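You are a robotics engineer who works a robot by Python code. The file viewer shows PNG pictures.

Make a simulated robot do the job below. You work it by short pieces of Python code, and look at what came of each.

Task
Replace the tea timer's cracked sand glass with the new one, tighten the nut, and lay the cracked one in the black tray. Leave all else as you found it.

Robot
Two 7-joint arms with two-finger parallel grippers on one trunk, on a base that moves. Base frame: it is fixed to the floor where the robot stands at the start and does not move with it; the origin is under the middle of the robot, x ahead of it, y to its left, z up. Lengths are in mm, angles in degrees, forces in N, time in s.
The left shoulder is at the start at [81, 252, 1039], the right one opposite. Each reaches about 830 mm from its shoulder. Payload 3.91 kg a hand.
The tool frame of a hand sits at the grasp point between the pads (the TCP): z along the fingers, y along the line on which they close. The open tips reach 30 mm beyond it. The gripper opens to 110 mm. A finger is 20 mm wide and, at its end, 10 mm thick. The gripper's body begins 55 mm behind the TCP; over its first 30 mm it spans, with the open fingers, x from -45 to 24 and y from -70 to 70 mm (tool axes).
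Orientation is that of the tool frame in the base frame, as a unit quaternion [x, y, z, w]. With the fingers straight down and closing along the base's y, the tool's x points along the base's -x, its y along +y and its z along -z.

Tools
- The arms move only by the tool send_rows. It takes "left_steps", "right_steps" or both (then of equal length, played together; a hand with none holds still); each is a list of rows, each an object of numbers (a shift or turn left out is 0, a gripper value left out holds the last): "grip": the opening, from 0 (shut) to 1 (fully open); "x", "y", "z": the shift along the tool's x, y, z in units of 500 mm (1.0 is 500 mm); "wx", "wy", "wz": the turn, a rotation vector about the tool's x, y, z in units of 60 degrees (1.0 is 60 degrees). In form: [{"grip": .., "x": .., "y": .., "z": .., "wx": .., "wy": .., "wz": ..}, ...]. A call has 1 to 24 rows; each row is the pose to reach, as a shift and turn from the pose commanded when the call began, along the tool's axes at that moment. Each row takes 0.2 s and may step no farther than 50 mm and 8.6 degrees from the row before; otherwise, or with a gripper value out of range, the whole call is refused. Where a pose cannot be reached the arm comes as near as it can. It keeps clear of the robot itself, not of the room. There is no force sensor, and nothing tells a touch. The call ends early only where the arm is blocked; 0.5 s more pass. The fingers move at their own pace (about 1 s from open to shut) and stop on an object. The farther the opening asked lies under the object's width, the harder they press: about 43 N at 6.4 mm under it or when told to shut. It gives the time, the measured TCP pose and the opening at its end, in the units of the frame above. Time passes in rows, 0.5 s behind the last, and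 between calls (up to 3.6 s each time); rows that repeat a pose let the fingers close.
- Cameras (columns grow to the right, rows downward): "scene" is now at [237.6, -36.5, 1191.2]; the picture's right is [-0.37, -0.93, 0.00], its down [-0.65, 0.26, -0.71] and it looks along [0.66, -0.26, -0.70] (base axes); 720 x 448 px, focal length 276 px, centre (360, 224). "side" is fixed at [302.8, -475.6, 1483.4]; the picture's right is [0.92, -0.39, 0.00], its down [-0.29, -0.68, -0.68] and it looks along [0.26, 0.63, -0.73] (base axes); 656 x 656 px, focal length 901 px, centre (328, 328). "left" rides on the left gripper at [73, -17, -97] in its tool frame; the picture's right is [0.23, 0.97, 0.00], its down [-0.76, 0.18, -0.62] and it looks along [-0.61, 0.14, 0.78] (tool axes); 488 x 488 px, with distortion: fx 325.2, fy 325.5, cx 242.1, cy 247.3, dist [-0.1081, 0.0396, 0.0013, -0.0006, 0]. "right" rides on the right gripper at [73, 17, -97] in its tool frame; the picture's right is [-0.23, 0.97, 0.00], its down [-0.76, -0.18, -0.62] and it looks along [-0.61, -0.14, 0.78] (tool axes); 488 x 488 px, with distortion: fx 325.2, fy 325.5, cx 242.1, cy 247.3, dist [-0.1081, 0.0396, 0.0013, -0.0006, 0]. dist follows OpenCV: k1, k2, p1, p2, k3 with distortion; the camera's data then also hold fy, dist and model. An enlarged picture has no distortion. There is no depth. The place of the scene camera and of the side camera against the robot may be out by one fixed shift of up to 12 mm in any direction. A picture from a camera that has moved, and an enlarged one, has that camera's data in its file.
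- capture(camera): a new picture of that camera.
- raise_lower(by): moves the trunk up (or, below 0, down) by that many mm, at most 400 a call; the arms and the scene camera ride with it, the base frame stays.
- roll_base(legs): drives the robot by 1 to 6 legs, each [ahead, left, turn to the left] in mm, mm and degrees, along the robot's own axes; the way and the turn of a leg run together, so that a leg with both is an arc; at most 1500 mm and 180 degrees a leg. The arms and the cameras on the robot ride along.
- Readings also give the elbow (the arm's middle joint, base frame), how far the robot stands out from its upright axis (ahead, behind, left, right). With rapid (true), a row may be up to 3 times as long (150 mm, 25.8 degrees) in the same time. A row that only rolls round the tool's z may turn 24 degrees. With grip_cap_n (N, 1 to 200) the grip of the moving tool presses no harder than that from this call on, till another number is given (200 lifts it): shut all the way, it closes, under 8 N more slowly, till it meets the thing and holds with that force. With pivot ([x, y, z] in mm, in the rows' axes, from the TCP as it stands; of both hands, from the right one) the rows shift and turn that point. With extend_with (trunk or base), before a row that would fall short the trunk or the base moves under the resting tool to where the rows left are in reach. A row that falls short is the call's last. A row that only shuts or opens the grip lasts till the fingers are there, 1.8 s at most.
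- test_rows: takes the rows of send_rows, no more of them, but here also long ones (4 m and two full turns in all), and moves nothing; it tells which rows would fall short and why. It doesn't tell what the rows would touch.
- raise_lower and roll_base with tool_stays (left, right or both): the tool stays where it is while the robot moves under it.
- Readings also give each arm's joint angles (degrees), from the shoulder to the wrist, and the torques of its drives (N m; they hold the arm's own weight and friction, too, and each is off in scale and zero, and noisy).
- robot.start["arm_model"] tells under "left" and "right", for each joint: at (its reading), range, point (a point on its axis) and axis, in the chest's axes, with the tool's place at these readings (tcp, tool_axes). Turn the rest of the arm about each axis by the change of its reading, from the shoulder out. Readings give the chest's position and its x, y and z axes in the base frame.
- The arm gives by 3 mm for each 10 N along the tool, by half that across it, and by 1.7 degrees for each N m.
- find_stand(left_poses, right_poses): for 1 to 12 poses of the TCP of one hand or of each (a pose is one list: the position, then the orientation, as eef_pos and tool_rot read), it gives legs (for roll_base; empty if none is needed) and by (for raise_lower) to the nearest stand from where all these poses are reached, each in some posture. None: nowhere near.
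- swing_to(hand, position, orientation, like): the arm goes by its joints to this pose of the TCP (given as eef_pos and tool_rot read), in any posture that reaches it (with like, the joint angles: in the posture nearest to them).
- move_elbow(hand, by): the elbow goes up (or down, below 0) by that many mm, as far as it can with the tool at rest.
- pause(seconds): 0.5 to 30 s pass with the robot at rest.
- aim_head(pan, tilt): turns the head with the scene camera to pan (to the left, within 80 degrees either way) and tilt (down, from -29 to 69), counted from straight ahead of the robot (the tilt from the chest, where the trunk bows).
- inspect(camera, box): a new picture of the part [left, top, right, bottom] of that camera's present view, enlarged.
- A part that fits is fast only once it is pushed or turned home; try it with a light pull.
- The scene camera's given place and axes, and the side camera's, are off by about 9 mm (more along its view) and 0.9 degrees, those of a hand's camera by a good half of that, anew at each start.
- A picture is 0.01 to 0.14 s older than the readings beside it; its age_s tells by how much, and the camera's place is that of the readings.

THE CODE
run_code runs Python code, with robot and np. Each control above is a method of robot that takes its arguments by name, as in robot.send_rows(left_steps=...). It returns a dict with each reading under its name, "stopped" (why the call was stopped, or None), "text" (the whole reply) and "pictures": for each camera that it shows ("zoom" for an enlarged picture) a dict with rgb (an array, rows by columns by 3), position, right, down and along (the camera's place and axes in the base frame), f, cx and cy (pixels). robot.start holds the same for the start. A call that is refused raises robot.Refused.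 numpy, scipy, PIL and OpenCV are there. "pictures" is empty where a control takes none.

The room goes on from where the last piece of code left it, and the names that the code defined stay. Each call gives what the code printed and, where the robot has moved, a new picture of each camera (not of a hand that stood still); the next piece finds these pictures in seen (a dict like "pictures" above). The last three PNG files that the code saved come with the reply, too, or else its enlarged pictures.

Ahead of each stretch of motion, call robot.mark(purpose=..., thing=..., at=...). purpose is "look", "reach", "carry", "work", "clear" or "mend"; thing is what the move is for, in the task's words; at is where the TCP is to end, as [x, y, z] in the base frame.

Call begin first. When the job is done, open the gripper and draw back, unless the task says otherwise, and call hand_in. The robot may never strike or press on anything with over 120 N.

Request:
begin()

```text
The code runs in /workdir/runs/start0.
time_s: 0.0
left_eef_pos: [496.6, 55.4, 998.6]
left_tool_rot: [0.001, 1.0, 0.0, -0.001]
left_width: 109.9
left_joint angles: [136.4, 20.0, -80.8, 93.4, -76.9, 102.6, -104.2]
left_joint torques: [18.5, 0.61, 7.68, -1.53, 0.02, -0.2, 0.11]
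left_elbow: [391.7, 339.4, 1116.0]
right_eef_pos: [402.6, -294.1, 1029.0]
right_tool_rot: [0.001, 1.0, -0.001, 0.0]
right_width: 110.0
right_joint angles: [13.8, 127.6, 38.9, 120.3, 127.0, -83.5, 47.4]
right_joint torques: [10.86, 5.4, 6.62, -3.68, -0.01, -0.06, -0.01]
right_elbow: [174.7, -504.1, 1236.1]
trunk travel left (down, up): [-300.0, 214.0]
robot x, y, heading: [0.1, -0.2, 0.2]
stands out: [541.0, 316.0, 404.0, 584.0]
chest position: [63.5, -0.8, 1050.0]
chest axes: [[0.8328, 0.0, -0.5536], [0.0, 1.0, 0.0], [0.5536, 0.0, 0.8328]]
head pan, tilt: [-21.5, 44.5]
at 0 s; pictures: scene, right, left, side
```

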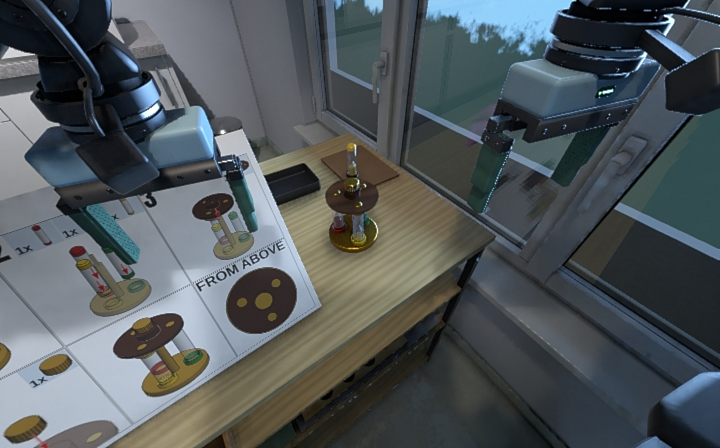

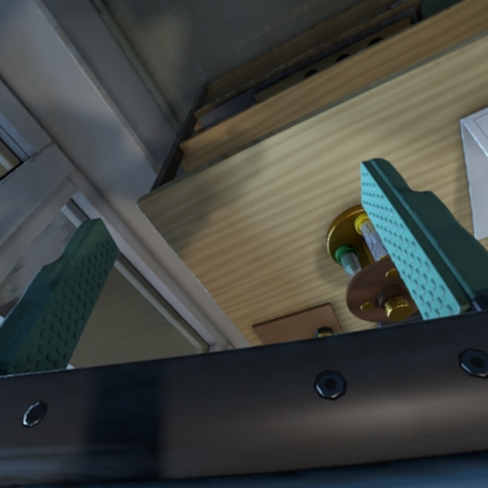

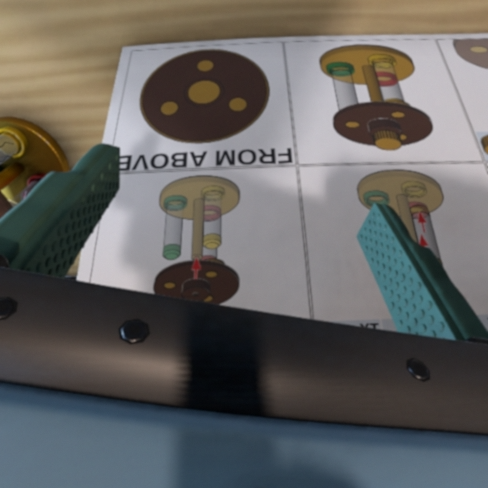

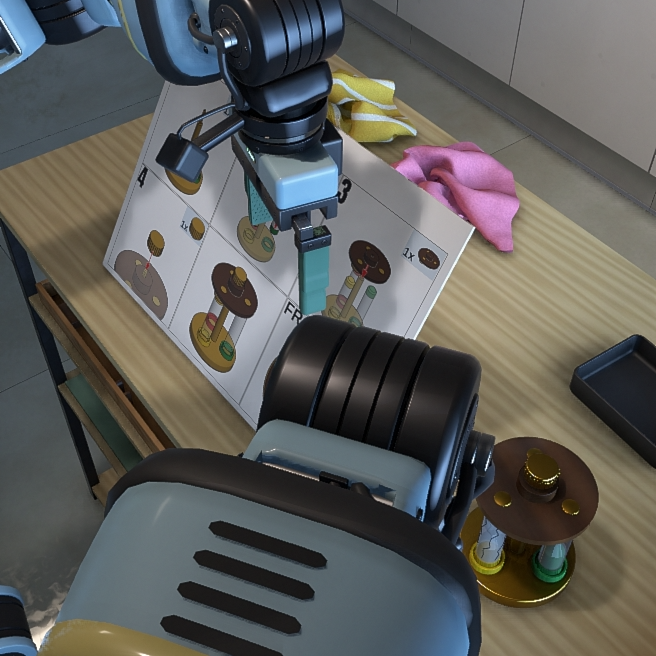

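```python
from PIL import Image
import json
print(robot.start.keys())
print(robot.start['arm_model'])
for k,p in robot.start['pictures'].items():
    print(k,{a:b for a,b in p.items() if a!='rgb'})
a=robot.inspect(camera='scene',box=[300,130,420,265])
print({k:v for k,v in a['pictures']['zoom'].items() if k!='rgb'}, a['pictures']['zoom']['rgb'].shape)
b=robot.inspect(camera='side',box=[440,420,640,620])
c=robot.inspect(camera='scene',box=[0,130,340,448])
```

```text
dict_keys(['stopped', 'text', 'time_s', 'left_eef_pos', 'left_tool_rot', 'left_width', 'left_joint angles', 'left_joint torques', 'left_elbow', 'right_eef_pos', 'right_tool_rot', 'right_width', 'right_joint angles', 'right_joint torques', 'right_elbow', 'trunk travel left (down, up)', 'robot x, y, heading', 'stands out', 'chest position', 'chest axes', 'head pan, tilt', 'pictures', 'arm_model'])
{'left': {'at': [136.4, 20.01, -80.76, 93.37, -76.9, 102.63, -104.16], 'range': [[-66.0, 170.0], [-23.0, 147.0], [-147.0, 147.0], [2.0, 144.0], [-164.0, 164.0], [-115.0, 115.0], [-172.0, 172.0]], 'point': [[20.0, 182.0, 0.0], [20.0, 252.0, 0.0], [84.7, 286.2, 67.9], [239.2, 338.0, 237.1], [266.5, 253.7, 289.0], [282.8, 56.0, 354.8], [313.3, 56.0, 309.0]], 'axis': [[0.0, -1.0, 0.0], [-0.7241, 0.0, 0.6897], [-0.6481, -0.3421, -0.6804], [0.7526, -0.1509, -0.6409], [-0.0783, 0.946, -0.3146], [0.8073, 0.2453, 0.5367], [-0.5536, 0.0, 0.8328]], 'slides': [False, False, False, False, False, False, False], 'tcp': [388.0, 56.0, 196.5], 'tool_axes': [[-0.8328, -0.0007, -0.5536], [-0.0006, 1.0, -0.0004], [0.5536, 0.0, -0.8328]]}, 'right': {'at': [13.77, 127.63, 38.91, 120.3, 127.04, -83.46, 47.36], 'range': [[-66.0, 170.0], [-23.0, 147.0], [-147.0, 147.0], [2.0, 144.0], [-164.0, 164.0], [-115.0, 115.0], [-172.0, 172.0]], 'point':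 [[20.0, -182.0, 0.0], [20.0, -252.0, 0.0], [5.5, -331.1, 59.2], [-9.3, -504.1, 217.4], [57.9, -447.0, 270.2], [188.2, -294.3, 328.2], [218.7, -294.3, 282.4]], 'axis': [[0.0, -1.0, 0.0], [-0.9712, 0.0, -0.2381], [-0.1454, -0.792, 0.593], [-0.7567, 0.4751, 0.449], [0.6236, 0.7307, 0.2779], [0.6124, -0.6776, 0.4073], [0.5537, -0.0001, -0.8327]], 'slides': [False, False, False, False, False, False, False], 'tcp': [293.4, -294.3, 170.0], 'tool_axes': [[-0.8327, 0.0003, -0.5537], [0.0003, 1.0, 0.0001], [0.5537, -0.0001, -0.8327]]}}
scene {'position': array([ 237.6,  -36.5, 1191.2]), 'right': array([-0.3672, -0.9302,  0.    ]), 'down': array([-0.6524,  0.2575, -0.7128]), 'along': array([ 0.663 , -0.2617, -0.7014]), 'f': 276.2, 'cx': 360.0, 'cy': 224.0, 'age_s': 0.019}
right {'position': array([ 331.6, -277.9, 1125.7]), 'right': array([2.279e-01, 9.737e-01, 2.000e-04]), 'down': array([ 0.7611, -0.1782,  0.6236]), 'along': array([ 0.6072, -0.142 , -0.7817]), 'f': 325.2, 'cx': 242.1, 'cy': 247.3, 'fy': 325.5, 'dist': array([-0.1081,  0.0396,  0.0013, -0.0006,  0.    ]), 'model': 'radial', 'age_s': 0.047}
left {'position': array([ 423.5,   37.3, 1095.8]), 'right': array([-2.276e-01,  9.738e-01, -1.000e-04]), 'down': array([0.7607, 0.178 , 0.6242]), 'along': array([ 0.6079,  0.142 , -0.7813]), 'f': 325.2, 'cx': 242.1, 'cy': 247.3, 'fy': 325.5, 'dist': array([-0.1081,  0.0396,  0.0013, -0.0006,  0.    ]), 'model': 'radial', 'age_s': 0.042}
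side {'position': array([ 302.8, -475.6, 1483.4]), 'right': array([ 0.9213, -0.3889,  0.    ]), 'down': array([-0.2855, -0.6763, -0.6791]), 'along': array([ 0.2641,  0.6257, -0.734 ]), 'f': 901.2, 'cx': 328.0, 'cy': 328.0, 'age_s': 0.106}
{'position': array([ 237.6,  -36.5, 1191.2]), 'right': array([-0.3672, -0.9302,  0.    ]), 'down': array([-0.6524,  0.2575, -0.7128]), 'along': array([ 0.663 , -0.2617, -0.7014]), 'f': 916.6, 'cx': 360.0, 'cy': 311.9, 'age_s': 0.019} (448, 720, 3)
at 0 s; pictures: 002_zoom.png, 003_zoom.png, 004_zoom.png
```

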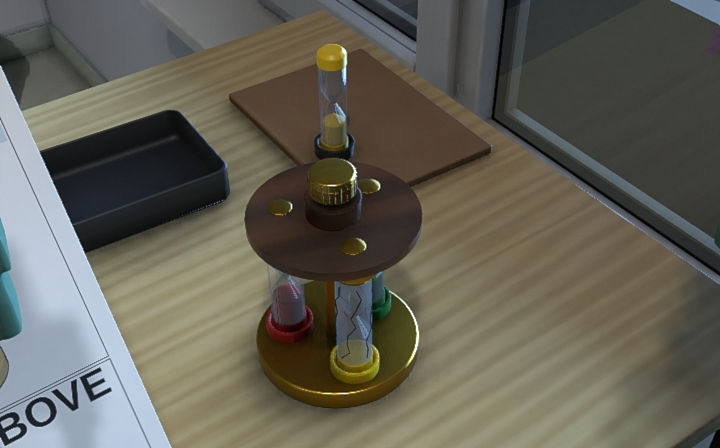

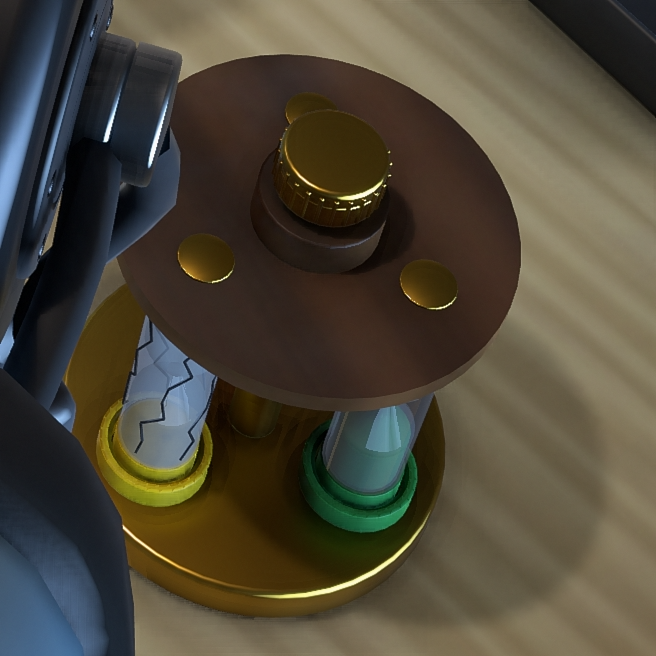

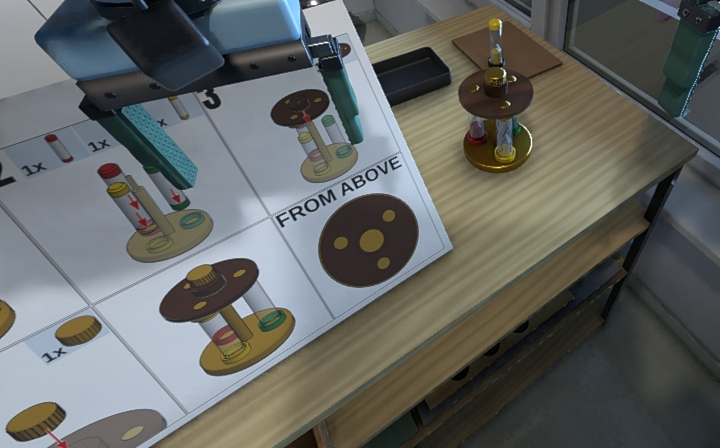

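```python
a=robot.inspect(camera='side',box=[90,70,480,440])
b=robot.inspect(camera='scene',box=[0,190,200,340])
c=robot.inspect(camera='scene',box=[0,300,230,448])
```

```text
at 0 s; pictures: 005_zoom.png, 006_zoom.png, 007_zoom.png
```

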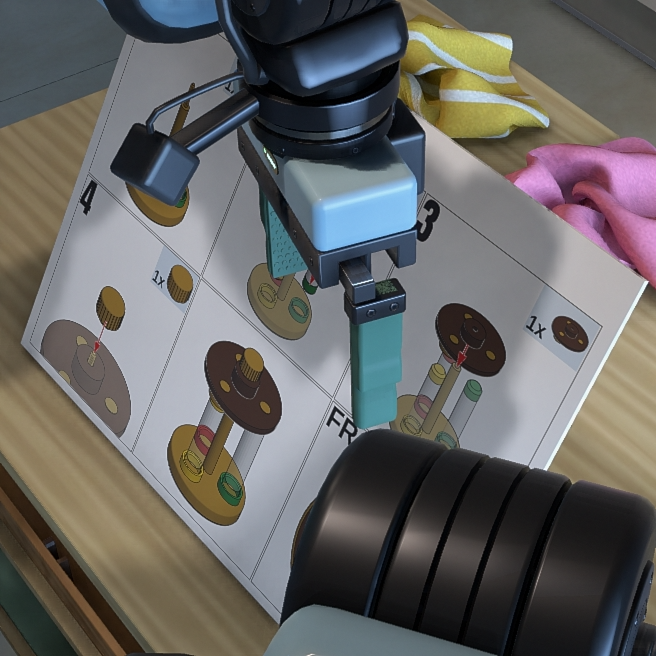

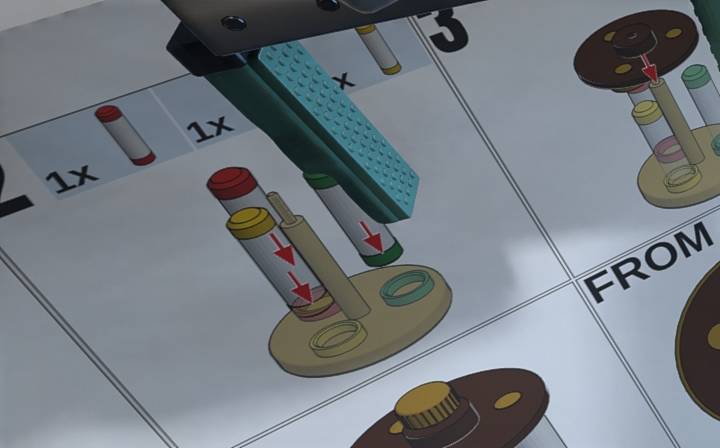

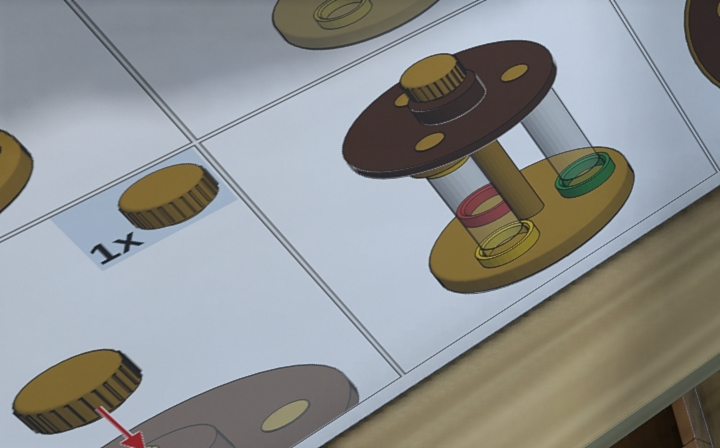

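```python
z1=robot.inspect(camera='scene',box=[310,170,400,255])['pictures']['zoom']
z2=robot.inspect(camera='scene',box=[300,130,400,200])['pictures']['zoom']
z3=robot.inspect(camera='left',box=[100,30,460,340])['pictures']['zoom']
```

```text
at 0 s; pictures: 008_zoom.png, 009_zoom.png, 010_zoom.png
```

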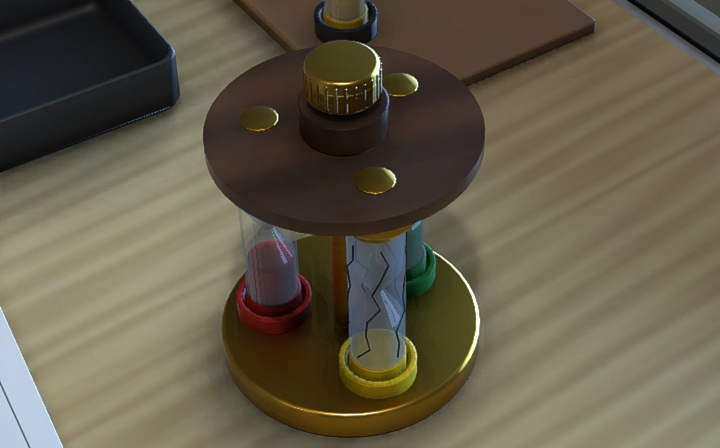

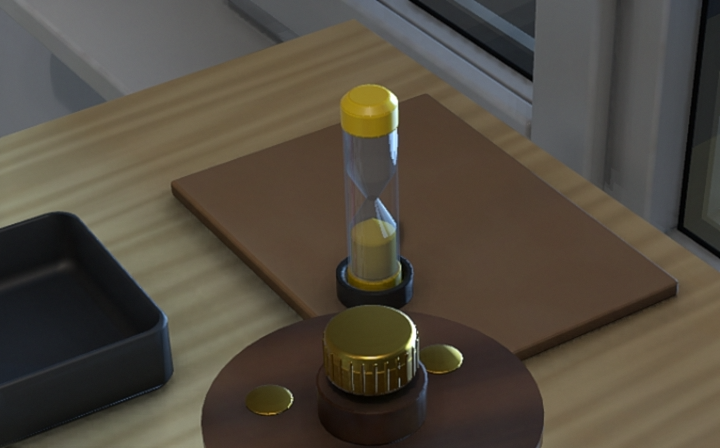

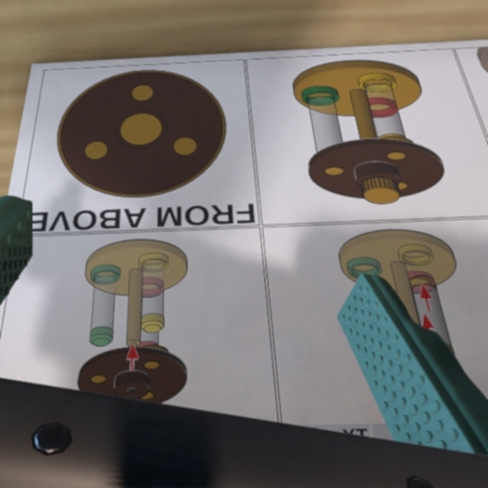

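```python
import cv2
from scipy.spatial.transform import Rotation as Rot
from scipy.optimize import least_squares
def ray(p,u,v):
    if p.get('dist') is not None and np.any(p['dist']):
        K=np.array([[p['f'],0,p['cx']],[0,p.get('fy',p['f']),p['cy']],[0,0,1]])
        x,y=cv2.undistortPoints(np.array([[[u,v]]],float),K,np.array(p['dist']))[0,0]
    else:
        x=(u-p['cx'])/p['f']; y=(v-p['cy'])/p.get('fy',p['f'])
    d=np.array(p['along'])+x*np.array(p['right'])+y*np.array(p['down'])
    return np.array(p['position'],float),d/np.linalg.norm(d)
def proj(p,X):
    X=np.atleast_2d(X)-np.array(p['position'])
    c=np.stack([X@p['right'],X@p['down'],X@p['along']],1)
    x=c[:,0]/c[:,2];y=c[:,1]/c[:,2]
    if p.get('dist') is not None and np.any(p['dist']):
        k1,k2,p1,p2,k3=p['dist'];r2=x*x+y*y
        s=1+k1*r2+k2*r2*r2+k3*r2**3
        x,y=x*s+2*p1*x*y+p2*(r2+2*x*x),y*s+p1*(r2+2*y*y)+2*p2*x*y
    return np.stack([p['cx']+p['f']*x,p['cy']+p.get('fy',p['f'])*y],1)
def tri(obs):
    A=np.zeros((3,3));b=np.zeros(3);R=[]
    for p,u,v in obs:
        o,d=ray(p,u,v);M=np.eye(3)-np.outer(d,d);A+=M;b+=M@o;R.append((o,d))
    X=np.linalg.solve(A,b)
    return X,[round(float(np.linalg.norm(np.cross(X-o,d))),1) for o,d in R]
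def onz(p,u,v,z):
    o,d=ray(p,u,v);return o+d*(z-o[2])/d[2]
np.set_printoptions(precision=1,suppress=True)
zs=robot.inspect(camera='side',box=[440,420,640,620])['pictures']['zoom']
for n,a,b in [('nut',(343,64),(335,155)),('yel dot',(376,180),(206,258)),('grn dot',(399,84),(429,284)),('red dot',(259,118),(310,109)),('ysock',(378,361),(154,450))]:
    print(n,tri([(z1,*a),(zs,*b)]))
zr=robot.inspect(camera='right',box=[300,190,440,340])['pictures']['zoom']
print({k:v for k,v in zr.items() if k!='rgb'})
zr2=robot.inspect(camera='right',box=[240,270,360,360])['pictures']['zoom']
```

```text
nut (array([ 613.5, -172.6,  897.7]), [4.6, 4.6])
yel dot (array([ 583. , -172.4,  870.8]), [4.4, 4.4])
grn dot (array([ 628.6, -199.4,  871.4]), [4.8, 4.8])
red dot (array([ 628. , -145.7,  872.3]), [4.2, 4.2])
ysock (array([ 582.5, -173.3,  780. ]), [5.4, 5.4])
{'position': array([ 331.6, -277.9, 1125.7]), 'right': array([0.2, 1. , 0. ]), 'down': array([ 0.8, -0.2,  0.6]), 'along': array([ 0.6, -0.1, -0.8]), 'f': 1014.1, 'cx': -169.6, 'cy': 186.6, 'age_s': 0.047}
at 0 s; pictures: 011_zoom.png, 012_zoom.png, 013_zoom.png
```

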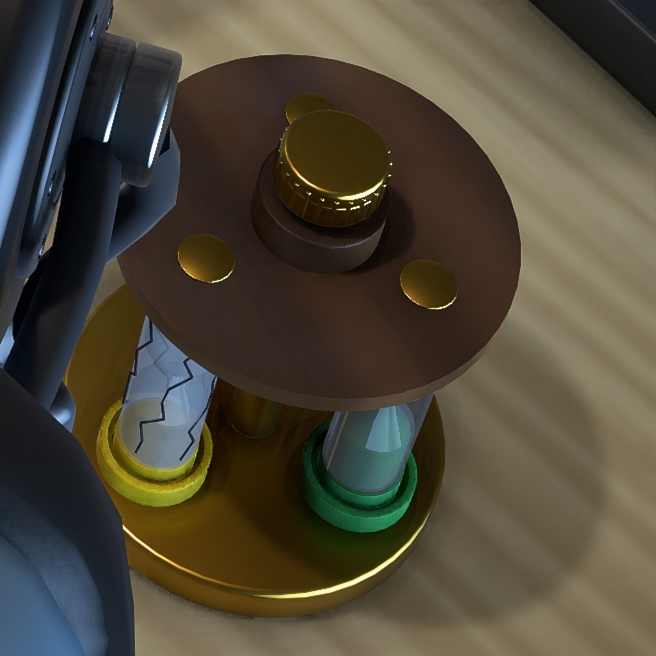

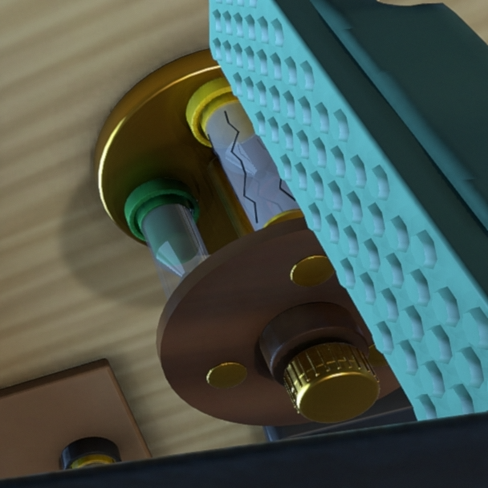

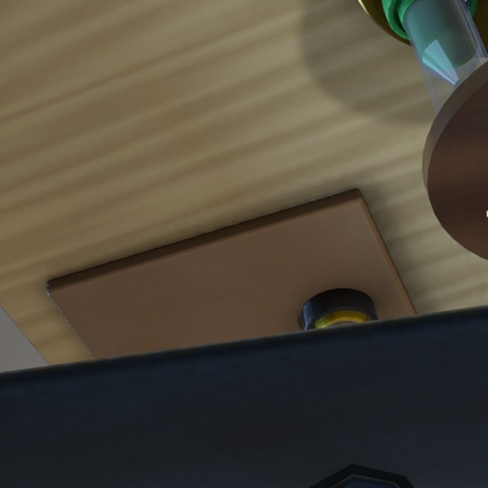

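```python
np.set_printoptions(precision=2,suppress=True)
for n,a,b,c in [('nut',(343,64),(335,155),(338,396)),('yel dot',(376,180),(206,258),(312,270)),('grn dot',(399,84),(429,284),(226,375))]:
    print(n,tri([(z1,*a),(zs,*b),(zr,*c)]),tri([(z1,*a),(zr,*c)]),tri([(zs,*b),(zr,*c)]))
S=robot.start['pictures']['scene'];SD=robot.start['pictures']['side'];RR=robot.start['pictures']['right']
print('table corner',tri([(S,495,235),(RR,138,203)]))
print('mat corner', tri([(z2,678,284),(zr2,47,286)]))
print('holder', tri([(z2,374,275),(zr2,338,320)]))
for z in (750,760):
  print(z)
  for n,u,v in [('tcorner',495,235),('far',349,133),('sheetR',321,308),('sheetL',100,447),('tbl edge',200,447)]:
    print(n,onz(S,u,v,z))
  for n,u,v in [('m1',678,284),('m2',428,95),('m3',172,184),('holder',374,290)]:
    print(n,onz(z2,u,v,z))
z4=robot.inspect(camera='scene',box=[220,115,360,215])['pictures']['zoom']
z5=robot.inspect(camera='side',box=[456,300,656,500])['pictures']['zoom']
```

```text
nut (array([ 613.91, -174.51,  904.59]), [5.6, 8.0, 9.3]) (array([ 626.68, -172.91,  899.47]), [5.6, 5.6]) (array([ 593.64, -188.71,  929.3 ]), [3.3, 3.3])
yel dot (array([ 584.47, -174.1 ,  876.5 ]), [4.8, 7.9, 8.9]) (array([ 596.13, -172.75,  870.67]), [4.9, 4.9]) (array([ 564.28, -189.16,  905.44]), [3.2, 3.2])
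grn dot (array([ 629.09, -201.25,  877.99]), [5.6, 8.2, 9.1]) (array([ 643.96, -200.7 ,  870.84]), [5.1, 5.1]) (array([ 608.77, -213.19,  903.16]), [3.7, 3.7])
table corner (array([ 518.07, -467.66,  745.63]), [1.0, 1.0])
mat corner (array([ 783.82, -366.7 ,  765.56]), [3.8, 3.8])
holder (array([ 823.05, -244.48,  775.85]), [3.9, 3.9])
750
tcorner [ 514.21 -463.38  750.  ]
far [1081.67 -329.17  750.  ]
sheetR [485.76 -61.51 750.  ]
sheetL [404.12 247.47 750.  ]
tbl edge [358.18 131.1  750.  ]
m1 [ 797.41 -376.36  750.  ]
m2 [ 991.25 -336.14  750.  ]
m3 [ 957.33 -193.71  750.  ]
holder [ 841.76 -251.67  750.  ]
760
tcorner [ 507.94 -453.71  760.  ]
far [1062.54 -322.54  760.  ]
sheetR [480.13 -60.94 760.  ]
sheetL [400.34 241.03 760.  ]
tbl edge [355.45 127.3  760.  ]
m1 [ 784.72 -368.66  760.  ]
m2 [ 974.16 -329.34  760.  ]
m3 [ 941.02 -190.15  760.  ]
holder [ 828.06 -246.79  760.  ]
at 0 s; pictures: 014_zoom.png, 015_zoom.png
```

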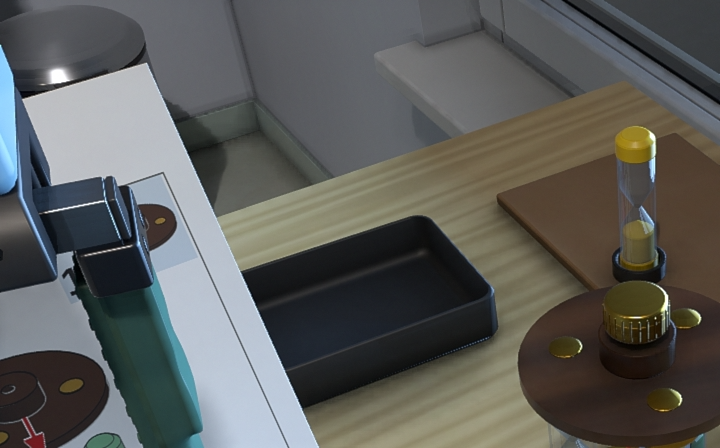

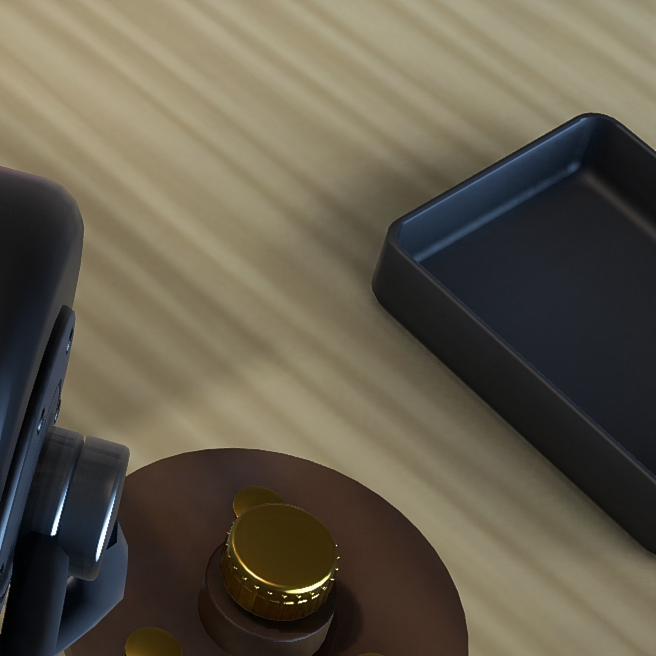

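```python
fr1=robot.inspect(camera='right',box=[330,130,450,250])['pictures']['zoom']
fr2=robot.inspect(camera='right',box=[30,190,150,310])['pictures']['zoom']
fs1=robot.inspect(camera='scene',box=[450,110,620,220])['pictures']['zoom']
```

```text
at 0 s; pictures: 016_zoom.png, 017_zoom.png, 018_zoom.png
```

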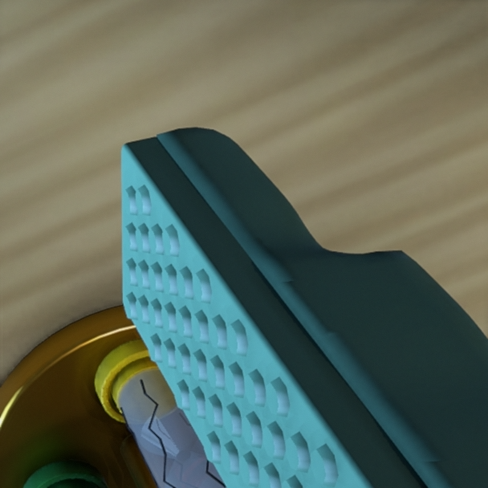

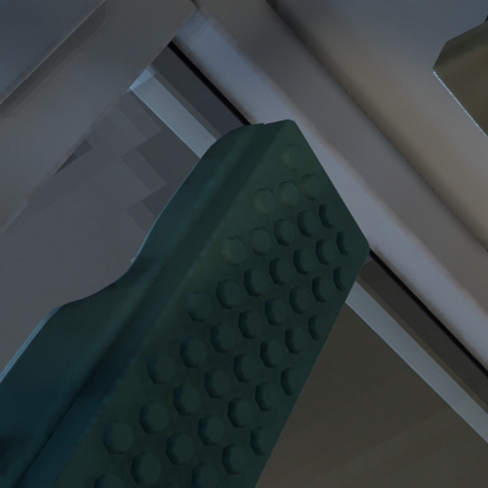

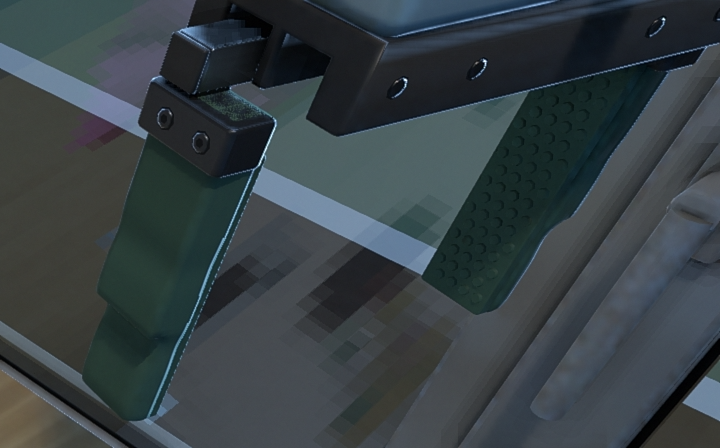

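```python
fl1=robot.inspect(camera='left',box=[40,120,160,240])['pictures']['zoom']
fl2=robot.inspect(camera='left',box=[330,180,450,300])['pictures']['zoom']
fd1=robot.inspect(camera='side',box=[225,180,365,320])['pictures']['zoom']
```

```text
at 0 s; pictures: 019_zoom.png, 020_zoom.png, 021_zoom.png
```

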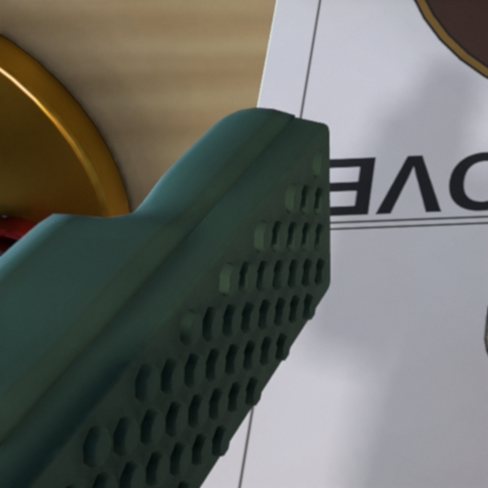

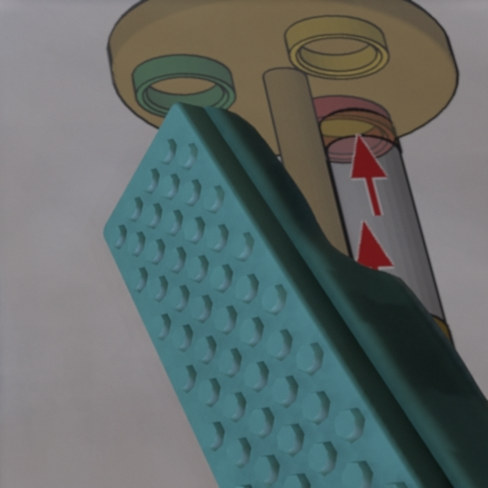

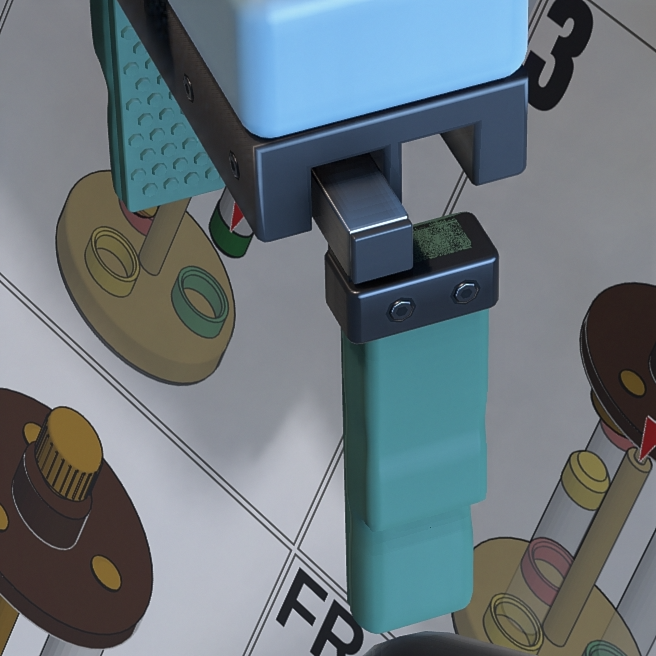

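```python
fs2=robot.inspect(camera='scene',box=[80,165,280,290])['pictures']['zoom']
fs3=robot.inspect(camera='scene',box=[220,230,380,340])['pictures']['zoom']
fs4=robot.inspect(camera='scene',box=[380,140,720,448])['pictures']['zoom']
```

```text
at 0 s; pictures: 022_zoom.png, 023_zoom.png, 024_zoom.png
```

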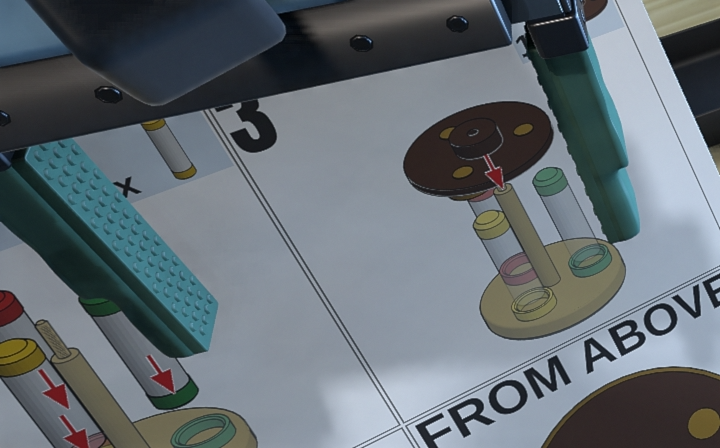

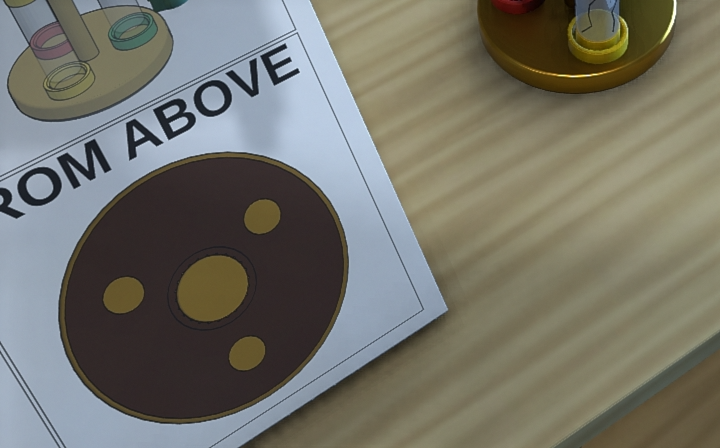

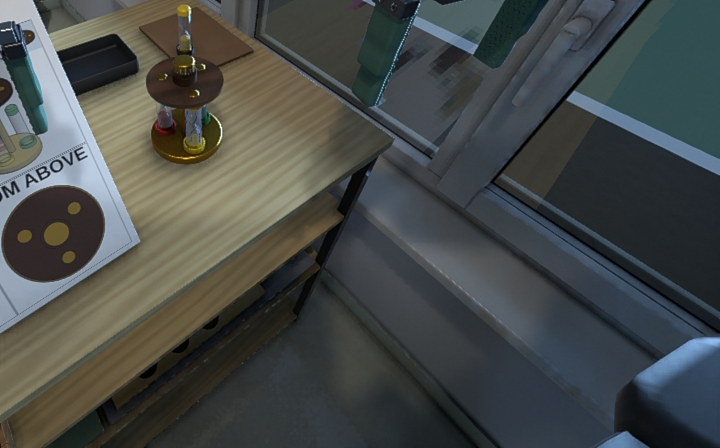

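```python
st=robot.start
def pose(r,h): return np.array(r[h+'_eef_pos'],float),Rot.from_quat(r[h+'_tool_rot']).as_matrix()
def corr(p,e):
    R=np.stack([p['right'],p['down'],p['along']],1)
    U,_,Vt=np.linalg.svd(R);R=U@Vt
    R2=R@Rot.from_rotvec(np.radians(e[3:6])).as_matrix()
    q={k:v for k,v in p.items()}
    q['position']=np.array(p['position'])+R@e[:3]
    q['right'],q['down'],q['along']=R2.T
    return q
CAMS=['scene','side','left','right']
SIG={'scene':[7,7,9,.6,.6,.6],'side':[7,7,9,.6,.6,.6],'left':[3,3,4,.35,.35,.35],'right':[3,3,4,.35,.35,.35]}
OBS=[]  # cam,pic,name,u,v,sig
KNOWN=[] # cam,pic,(pos,R),(sx,y,z),u,v,sig
PR=pose(st,'right');PL=pose(st,'left')
KNOWN+=[('right',fr1,PR,(1,55,30),123,146,2),('right',fr1,PR,(-1,55,30),124,305,2),('right',fr2,PR,(1,-55,30),293,120,2),('right',fr2,PR,(-1,-55,30),370,252,2),
('left',fl1,PL,(1,-55,30),328,124,2),('left',fl1,PL,(-1,-55,30),330,287,2),('left',fl2,PL,(1,55,30),174,103,2),('left',fl2,PL,(-1,55,30),104,232,2),
('scene',fs1,PR,(-1,-55,30),422,277,3),('scene',fs1,PR,(1,-55,30),476,314,4),('scene',fs2,PL,(1,55,30),207,350,3),('scene',fs2,PL,(-1,55,30),218,305,3),('side',fd1,PL,(1,55,30),130,211,4)]
def add(name,*l,s=1.5):
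    for c,p,u,v in l: OBS.append((c,p,name,u,v,s))
add('nut',('scene',z1,343,64),('side',zs,335,155),('right',zr,338,396),s=2)
add('ydot',('scene',z1,376,180),('side',zs,206,258),('right',zr,312,270))
add('gdot',('scene',z1,399,84),('side',zs,429,284),('right',zr,226,375))
add('rdot',('scene',z1,259,118),('side',zs,310,109))
add('tcorner',('scene',fs4,392,140),('right',RR,138,203))
add('matc',('scene',z2,678,284),('right',zr2,47,286),s=3)
add('s0',('left',z3,141,129),('scene',fs3,212,288))
add('s1',('left',z3,142,93),('scene',fs3,247,353))
add('s2',('left',z3,95,150),('scene',fs3,262,216))
add('s3',('left',z3,185,146),('scene',fs3,123,294))
add('scorner',('left',z3,32,64),('scene',fs3,447,310),('right',RR,461,119))
add('scross',('left',z3,261,226),('scene',fs2,402,424),('side',fd1,295,550))
add('sycap',('scene',fs2,488,221),('side',fd1,589,472),s=3)
add('stop',('scene',z4,147,63),('side',SD,474,228),s=2)
def solve(verbose=True):
    names=sorted({o[2] for o in OBS})
    X0=[tri([(o[1],o[3],o[4]) for o in OBS if o[2]==n])[0] for n in names]
    def res(x):
        E={c:x[6*i:6*i+6] for i,c in enumerate(CAMS)};hw=x[24];P=x[25:].reshape(-1,3)
        r=[E[c]/SIG[c] for c in CAMS]+[[(hw-10)/.7]]
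        cache={}
        def cc(c,p):
            if id(p) not in cache: cache[id(p)]=corr(p,E[c])
            return cache[id(p)]
        for c,p,(t,R),(sx,y,z),u,v,s in KNOWN:
            r.append((proj(cc(c,p),t+R@np.array([sx*hw,y,z]))[0]-[u,v])/s)
        for c,p,n,u,v,s in OBS:
            r.append((proj(cc(c,p),P[names.index(n)])[0]-[u,v])/s)
        return np.concatenate(r)
    s=least_squares(res,np.r_[np.zeros(24),10,np.ravel(X0)],loss='soft_l1',f_scale=2)
    x=s.x;E={c:x[6*i:6*i+6] for i,c in enumerate(CAMS)}
    sd=np.sqrt(np.diag(np.linalg.inv(s.jac.T@s.jac)))
    P={n:x[25+3*i:28+3*i] for i,n in enumerate(names)}
    if verbose:
        for i,c in enumerate(CAMS):print(c,E[c],sd[6*i:6*i+6])
        print('hw',x[24])
        for i,n in enumerate(names):print(n,P[n],sd[25+3*i:28+3*i])
        r=res(x)[25:].reshape(-1,2)
        for o,q in zip([(k[0],k[3]) for k in KNOWN]+[(o[0],o[2]) for o in OBS],r):
            if np.abs(q).max()>1.3:print('res',o,q)
    return E,P
E,P=solve()
```

```text
scene [ 0.43 -6.53  1.4  -0.44 -0.17  0.4 ] [3.59 1.77 0.58 0.28 0.42 0.11]
side [ 2.82 -3.81 -0.73  0.38  0.41 -0.1 ] [5.11 4.86 3.44 0.35 0.37 0.22]
left [-0.84  2.02  7.05  0.08 -0.4  -0.16] [0.82 0.69 0.34 0.27 0.28 0.12]
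right [ 5.89 -6.18  8.68  0.2  -0.05  0.22] [0.7  0.57 0.3  0.23 0.25 0.11]
hw 9.55288252440888
gdot [ 636.6  -198.46  872.91] [1.78 0.76 1.93]
matc [ 769.59 -358.37  770.97] [8.06 3.32 6.74]
nut [ 621.32 -171.69  900.  ] [1.65 0.7  1.76]
rdot [ 636.5  -144.48  874.19] [1.68 0.67 1.88]
s0 [495.25  19.87 819.47] [1.56 0.68 2.96]
s1 [480.71  15.58 792.19] [1.51 0.71 3.21]
s2 [509.42  -4.02 833.43] [1.63 0.61 2.8 ]
s3 [495.1   47.41 833.68] [1.55 0.78 2.87]
scorner [485.08 -61.25 764.67] [1.39 0.7  2.84]
scross [511.69  93.58 885.46] [0.97 0.92 1.63]
stop [ 627.55  -21.6  1024.57] [2.46 0.98 1.62]
sycap [553.99  46.03 933.54] [1.28 1.32 1.8 ]
tcorner [ 507.47 -449.55  758.35] [5.32 6.54 9.61]
ydot [ 590.81 -171.29  872.7 ] [1.47 0.66 1.73]
at 0 s; pictures: none, as the robot has not moved
```

```python
def solve(verbose=True):
    names=sorted({o[2] for o in OBS})
    X0=[tri([(o[1],o[3],o[4]) for o in OBS if o[2]==n])[0] for n in names]
    def res(x):
        E={c:x[6*i:6*i+6] for i,c in enumerate(CAMS)};hw,dy,dz=x[24:27];P=x[27:].reshape(-1,3)
        r=[E[c]/SIG[c] for c in CAMS]+[[(hw-10)/.7,dy/1.0,dz/2.0]]
        cache={}
        def cc(c,p):
            if id(p) not in cache: cache[id(p)]=corr(p,E[c])
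            return cache[id(p)]
        for c,p,(t,R),(sx,y,z),u,v,s in KNOWN:
            r.append((proj(cc(c,p),t+R@np.array([sx*hw,y+np.sign(y)*dy,z+dz]))[0]-[u,v])/s)
        for c,p,n,u,v,s in OBS:
            r.append((proj(cc(c,p),P[names.index(n)])[0]-[u,v])/s)
        return np.concatenate(r)
    s=least_squares(res,np.r_[np.zeros(24),10,0,0,np.ravel(X0)],loss='soft_l1',f_scale=2)
    x=s.x;E={c:x[6*i:6*i+6] for i,c in enumerate(CAMS)}
    sd=np.sqrt(np.diag(np.linalg.inv(s.jac.T@s.jac)))
    P={n:x[27+3*i:30+3*i] for i,n in enumerate(names)}
    if verbose:
        for i,c in enumerate(CAMS):print(c,E[c],sd[6*i:6*i+6])
        print('hw,dy,dz',x[24:27],sd[24:27])
        for i,n in enumerate(names):print(n,P[n],sd[27+3*i:30+3*i])
        r=res(x)[27:].reshape(-1,2)
        for o,q in zip([(k[0],k[3]) for k in KNOWN]+[(o[0],o[2]) for o in OBS],r):
            if np.abs(q).max()>1.3:print('res',o,q)
    return E,P
E,P=solve()
C=lambda c,p:corr(p,E[c])
zt=760
for n,u,v in [('trayFR',425,216),('trayNR',494,288)]: print(n,onz(C('scene',z4),u,v,zt+28))
print('tray bottom NR',onz(C('scene',z4),495,335,zt))
for n,u,v in [('trayNL',388,225),('trayFL',595,113)]: print(n,onz(C('side',z5),u,v,zt+28))
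print('holder',onz(C('scene',z2),374,290,zt+5))
for n,u,v in [('m1',678,284),('m2',428,95),('m3',172,184)]: print(n,onz(C('scene',z2),u,v,zt+5))
print('wallfloor',onz(C('scene',fs4),330,272,0),onz(C('scene',fs4),490,447,0))
print('table leg',onz(C('scene',fs4),297,317,0))
print('sill',onz(C('scene',fs4),365,212,650),onz(C('scene',fs4),575,435,650))
```

```text
scene [-0.24 -6.54 -0.61 -0.28 -0.11  0.39] [3.61 2.24 1.43 0.3  0.42 0.11]
side [ 2.68 -5.41 -0.68  0.38  0.38 -0.13] [5.09 5.05 3.7  0.36 0.37 0.22]
left [-1.24  3.1   3.62  0.05 -0.28 -0.12] [0.84 1.24 1.99 0.28 0.28 0.12]
right [ 6.05 -5.16  5.29  0.19 -0.07  0.21] [0.73 1.18 1.97 0.23 0.25 0.11]
hw,dy,dz [ 9.72  1.   -1.2 ] [0.15 0.71 1.76]
gdot [ 635.61 -197.98  875.95] [1.89 0.83 2.75]
matc [ 768.67 -358.1   774.31] [8.02 3.31 6.99]
nut [ 620.41 -171.21  902.88] [1.76 0.78 2.59]
rdot [ 635.55 -144.07  877.06] [1.79 0.73 2.68]
s0 [494.03  19.9  822.85] [1.8  0.66 3.58]
s1 [479.5   15.59 795.81] [1.76 0.69 3.84]
s2 [508.13  -3.9  836.82] [1.88 0.61 3.46]
s3 [493.94  47.4  836.84] [1.76 0.76 3.46]
scorner [483.92 -60.99 768.36] [1.63 0.71 3.54]
scross [511.13  93.84 887.54] [1.05 0.92 2.39]
stop [ 626.84  -21.05 1026.79] [2.5  1.05 2.4 ]
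sycap [553.42  46.44 935.55] [1.33 1.35 2.49]
tcorner [ 506.99 -449.74  760.66] [5.32 6.53 9.72]
ydot [ 590.02 -170.8   875.51] [1.56 0.74 2.56]
trayFR [ 896.78 -135.06  788.  ]
trayNR [ 809.83 -153.39  788.  ]
tray bottom NR [ 804.46 -149.31  760.  ]
trayNL [777.73 -21.28 788.  ]
trayFL [866.45  -6.83 788.  ]
holder [ 826.46 -245.51  765.  ]
m1 [ 781.97 -365.81  765.  ]
m2 [ 969.72 -327.39  765.  ]
m3 [ 939.14 -189.7   765.  ]
wallfloor [ 603.3  -615.03   -0.  ] [ 112.58 -712.16    0.  ]
table leg [ 527.44 -450.91    0.  ]
sill [ 468.03 -409.51  650.  ] [ 156.27 -439.03  650.  ]
at 0 s; pictures: none, as the robot has not moved
```

```python
def ori(head,tilt,flip=False):
    # fingers point along heading, tilt from straight down; camera under (flip False) or over
    t=np.radians(tilt)
    z=np.array([np.sin(t),0,-np.cos(t)]);x=np.array([-np.cos(t),0,-np.sin(t)])
    if flip:x=-x
    R=np.stack([x,np.cross(z,x),z],1)
    return Rot.from_euler('z',head,degrees=True).as_matrix()@R
def q(R): return [float(a) for a in Rot.from_matrix(R).as_quat()]
def PP(p,R): return [float(a) for a in p]+q(R)
def hold_pose(c,head,tilt):
    R=ori(head,tilt,True);return np.array(c)-R[:,2]*24,R
for tilt in (0,15,25):
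    rp=[PP([620,-171,920],ori(0,0)),PP([620,-171,980],ori(0,0)),PP([826,-245,860],ori(0,tilt)),PP([826,-245,920],ori(0,tilt)),PP([840,-80,820],ori(0,tilt)),PP([590,-171,870],ori(0,tilt))]
    for lp in ([],[PP(*hold_pose([620,-171,775],-10,70))]):
        kw=dict(right_poses=rp)
        if lp:kw['left_poses']=lp
        r=robot.find_stand(**kw);print(tilt,len(lp),r['text'])
```

```text
0 0 legs: [[75.0, -75.0, 0.0], [0.0, 0.0, 60.0]]
by: 0.0
0 1 legs: [[150.0, -300.0, 0.0], [0.0, 0.0, 60.0]]
by: 0.0
15 0 legs: [[75.0, 0.0, 0.0], [0.0, 0.0, 30.0]]
by: 0.0
15 1 legs: [[150.0, -225.0, 0.0], [0.0, 0.0, 30.0]]
by: -100.0
25 0 legs: [[75.0, 75.0, 0.0], [0.0, 0.0, 30.0]]
by: -100.0
25 1 legs: [[75.0, -150.0, 0.0], [0.0, 0.0, 30.0]]
by: -100.0
at 0 s; pictures: scene, side
```

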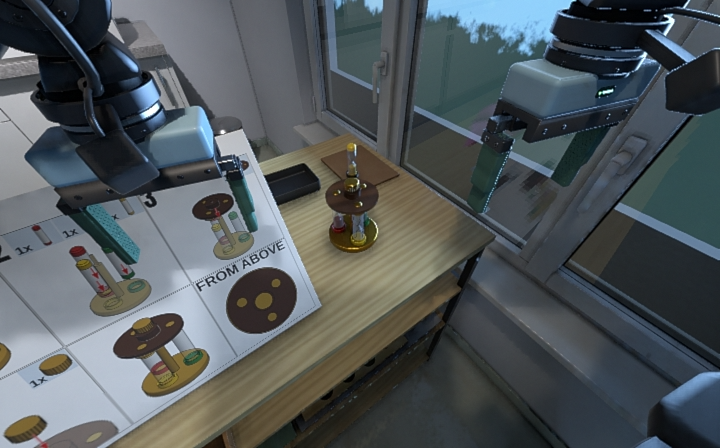

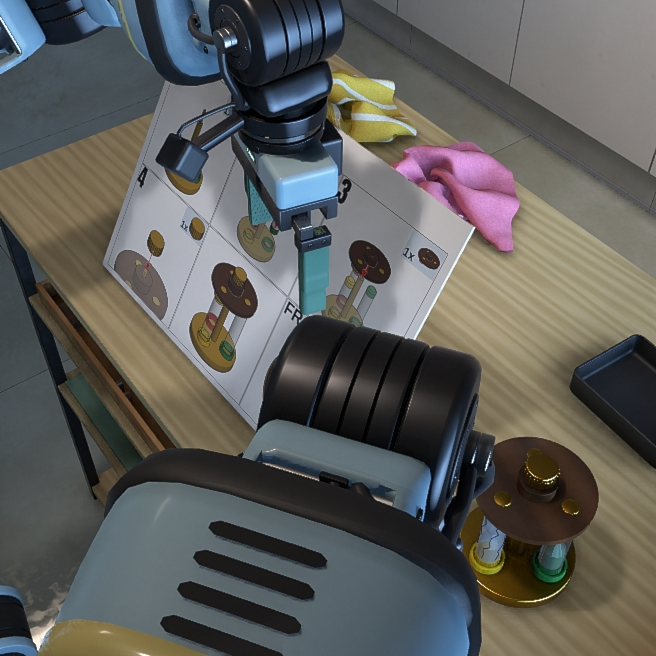

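```python
w1=robot.inspect(camera='right',box=[0,0,260,260])['pictures']['zoom']
w2=robot.inspect(camera='scene',box=[430,200,650,340])['pictures']['zoom']
w3=robot.inspect(camera='scene',box=[400,260,700,448])['pictures']['zoom']
```

```text
at 0 s; pictures: 032_zoom.png, 033_zoom.png, 034_zoom.png
```

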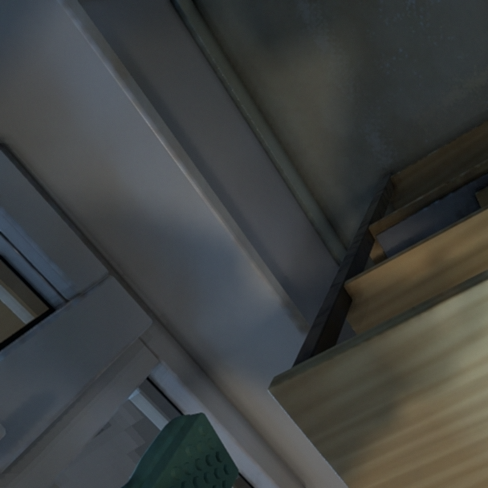

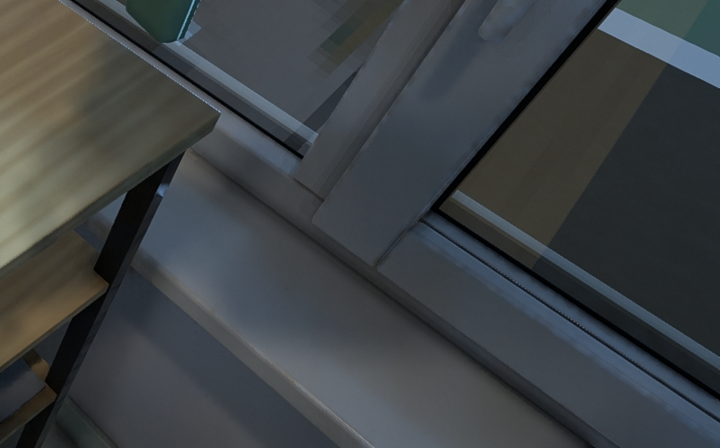

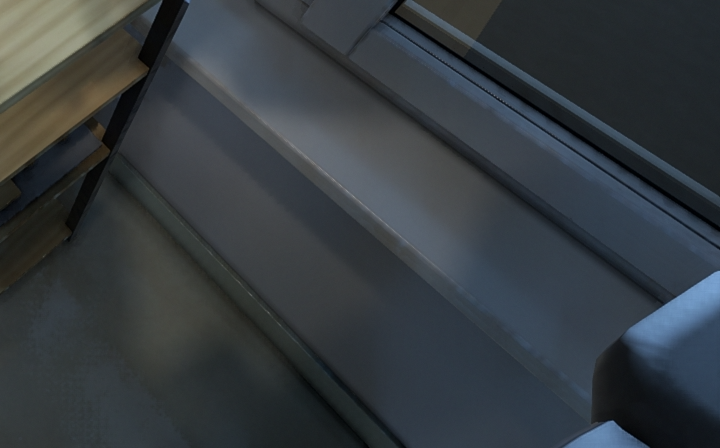

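```python
cw1,cw2,cw3=C('right',w1),C('scene',w2),C('scene',w3)
print(tri([(cw1,153,321),(cw2,313,221)]),tri([(cw1,111,273),(cw2,374,265)]),tri([(cw1,53,309),(cw2,437,210)]))
print('tcorner',tri([(cw1,268,389),(cw2,220,113)]))
print('leg',onz(cw3,68,240,0),onz(cw1,391,176,0))
print('skirt',onz(cw3,110,175,0),onz(cw3,365,447,0),onz(cw1,345,245,0),onz(cw1,195,0,0))
def plane(p,a,b):
    o,d1=ray(p,*a);_,d2=ray(p,*b);n=np.cross(d1,d2);n/=np.linalg.norm(n);return n,n@o
n1,c1=plane(cw1,(70,0),(300,318));n2,c2=plane(cw3,(170,45),(450,285))
for x in (100,300,500):
    print('sill',np.linalg.solve(np.array([n1,n2,[1,0,0]]),[c1,c2,x]))
print('front edge',onz(C('scene',fs4),392,140,762),onz(C('scene',fs4),0,412,762))
print('right edge',onz(C('scene',fs4),392,140,762),onz(C('scene',z2),352,20,762))
AM=st['arm_model']
def fk(h,qd,chest,axes,full=False):
    m=AM[h];T=np.eye(4);pts=[]
    for i in range(7):
        a=np.array(m['axis'][i]);a=a/np.linalg.norm(a);p=np.array(m['point'][i])
        pts.append(T[:3,:3]@p+T[:3,3])
        R=Rot.from_rotvec(a*np.radians(qd[i]-m['at'][i])).as_matrix()
        Ti=np.eye(4);Ti[:3,:3]=R;Ti[:3,3]=p-R@p;T=T@Ti
    A=np.array(axes).T
    pos=np.array(chest)+A@(T[:3,:3]@np.array(m['tcp'])+T[:3,3])
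    R=A@T[:3,:3]@np.array(m['tool_axes']).T
    if full:return pos,R,np.array(chest)+np.array(pts)@A.T
    return pos,R
for h in('left','right'):
    p,R,pts=fk(h,st[h+'_joint angles'],st['chest position'],st['chest axes'],True);print(h,p,pts, np.linalg.norm(pts[3]-pts[1]),np.linalg.norm(pts[5]-pts[3]),np.linalg.norm(p-pts[5]))
```

```text
(array([ 504.36, -644.5 ,  547.6 ]), [1.4, 1.4]) (array([ 448.49, -656.09,  549.28]), [0.8, 0.8]) (array([ 454.04, -696.43,  601.2 ]), [2.5, 2.5])
tcorner (array([ 504.93, -450.11,  765.93]), [0.0, 0.0])
leg [ 520.67 -438.68    0.  ] [ 523.53 -432.98    0.  ]
skirt [ 589.83 -570.44    0.  ] [ 124.28 -681.09   -0.  ] [ 618.54 -555.41    0.  ] [ 220.79 -651.07    0.  ]
sill [ 100.   -622.43  494.97]
sill [ 300.   -570.08  501.73]
sill [ 500.   -517.74  508.49]
front edge [ 506.6  -448.55  762.  ] [374.1 100.6 762. ]
right edge [ 506.6  -448.55  762.  ] [1062.25 -321.76  762.  ]
left [495.29  55.09 998.58] [[  80.16  181.2  1038.93]
 [  80.16  251.2  1038.93]
 [ 171.63  285.38 1059.66]
 [ 393.98  337.14 1115.02]
 [ 445.41  252.79 1143.05]
 [ 495.32   55.03 1188.66]
 [ 495.36   55.04 1133.63]] 334.16171756290305 308.67248318840166 190.0709615556342
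right [ 401.95 -295.37 1029.25] [[  80.16 -182.8  1038.93]
 [  80.16 -252.8  1038.93]
 [ 100.81 -331.93 1096.23]
 [ 175.96 -505.02 1236.12]
 [ 261.17 -447.94 1242.95]
 [ 401.84 -295.27 1219.24]
 [ 401.91 -295.3  1164.22]] 334.18115519428875 308.70764233824605 189.9876825374346
at 0 s; pictures: none, as the robot has not moved
```

```python
def circ(c,r,z,n=72):
    a=np.linspace(0,2*np.pi,n+1);return np.stack([c[0]+r*np.cos(a),c[1]+r*np.sin(a),np.full(n+1,z)],1)
def draw(p,curves,name=None,scale=2,crop=None):
    im=cv2.resize(np.ascontiguousarray(p['rgb']),None,fx=scale,fy=scale,interpolation=cv2.INTER_CUBIC)
    for cu in curves:
        uv=(proj(p,cu)+0.5)*scale-0.5
        if len(uv)==1: cv2.drawMarker(im,tuple(int(a) for a in uv[0].round()),(255,0,255),cv2.MARKER_CROSS,10,1)
        else:
            for w in uv: cv2.circle(im,(int(w[0]*16),int(w[1]*16)),16,(0,255,255),-1,cv2.LINE_AA,4)
    if crop: im=im[crop[1]*scale:crop[3]*scale,crop[0]*scale:crop[2]*scale]
    if name: Image.fromarray(im).save(name)
    return im
cT=(P['ydot']+P['gdot']+P['rdot'])/3;print(cT,[np.linalg.norm(P[k]-cT) for k in('ydot','gdot','rdot')])
zp=cT[2]-0.5
cs=[circ(cT,50,zp),circ(cT,15,zp),circ(cT,15,zp+13),circ(cT,12.5,zp+26,36),circ(cT,52,765),circ(cT,52,776),circ(P['ydot'],14.5,784,36),circ(P['gdot'],14.5,784,36),circ(P['rdot'],14.5,784,36)]
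draw(C('scene',z1),cs,'a.png',crop=(180,20,520,448));draw(C('side',zs),cs,'b.png',crop=(60,40,560,630));
```

```text
[ 620.39 -170.95  876.17] [np.float64(30.37720261355917), np.float64(31.019673055024906), np.float64(30.869658606927857)]
at 0 s; pictures: a.png, b.png
```

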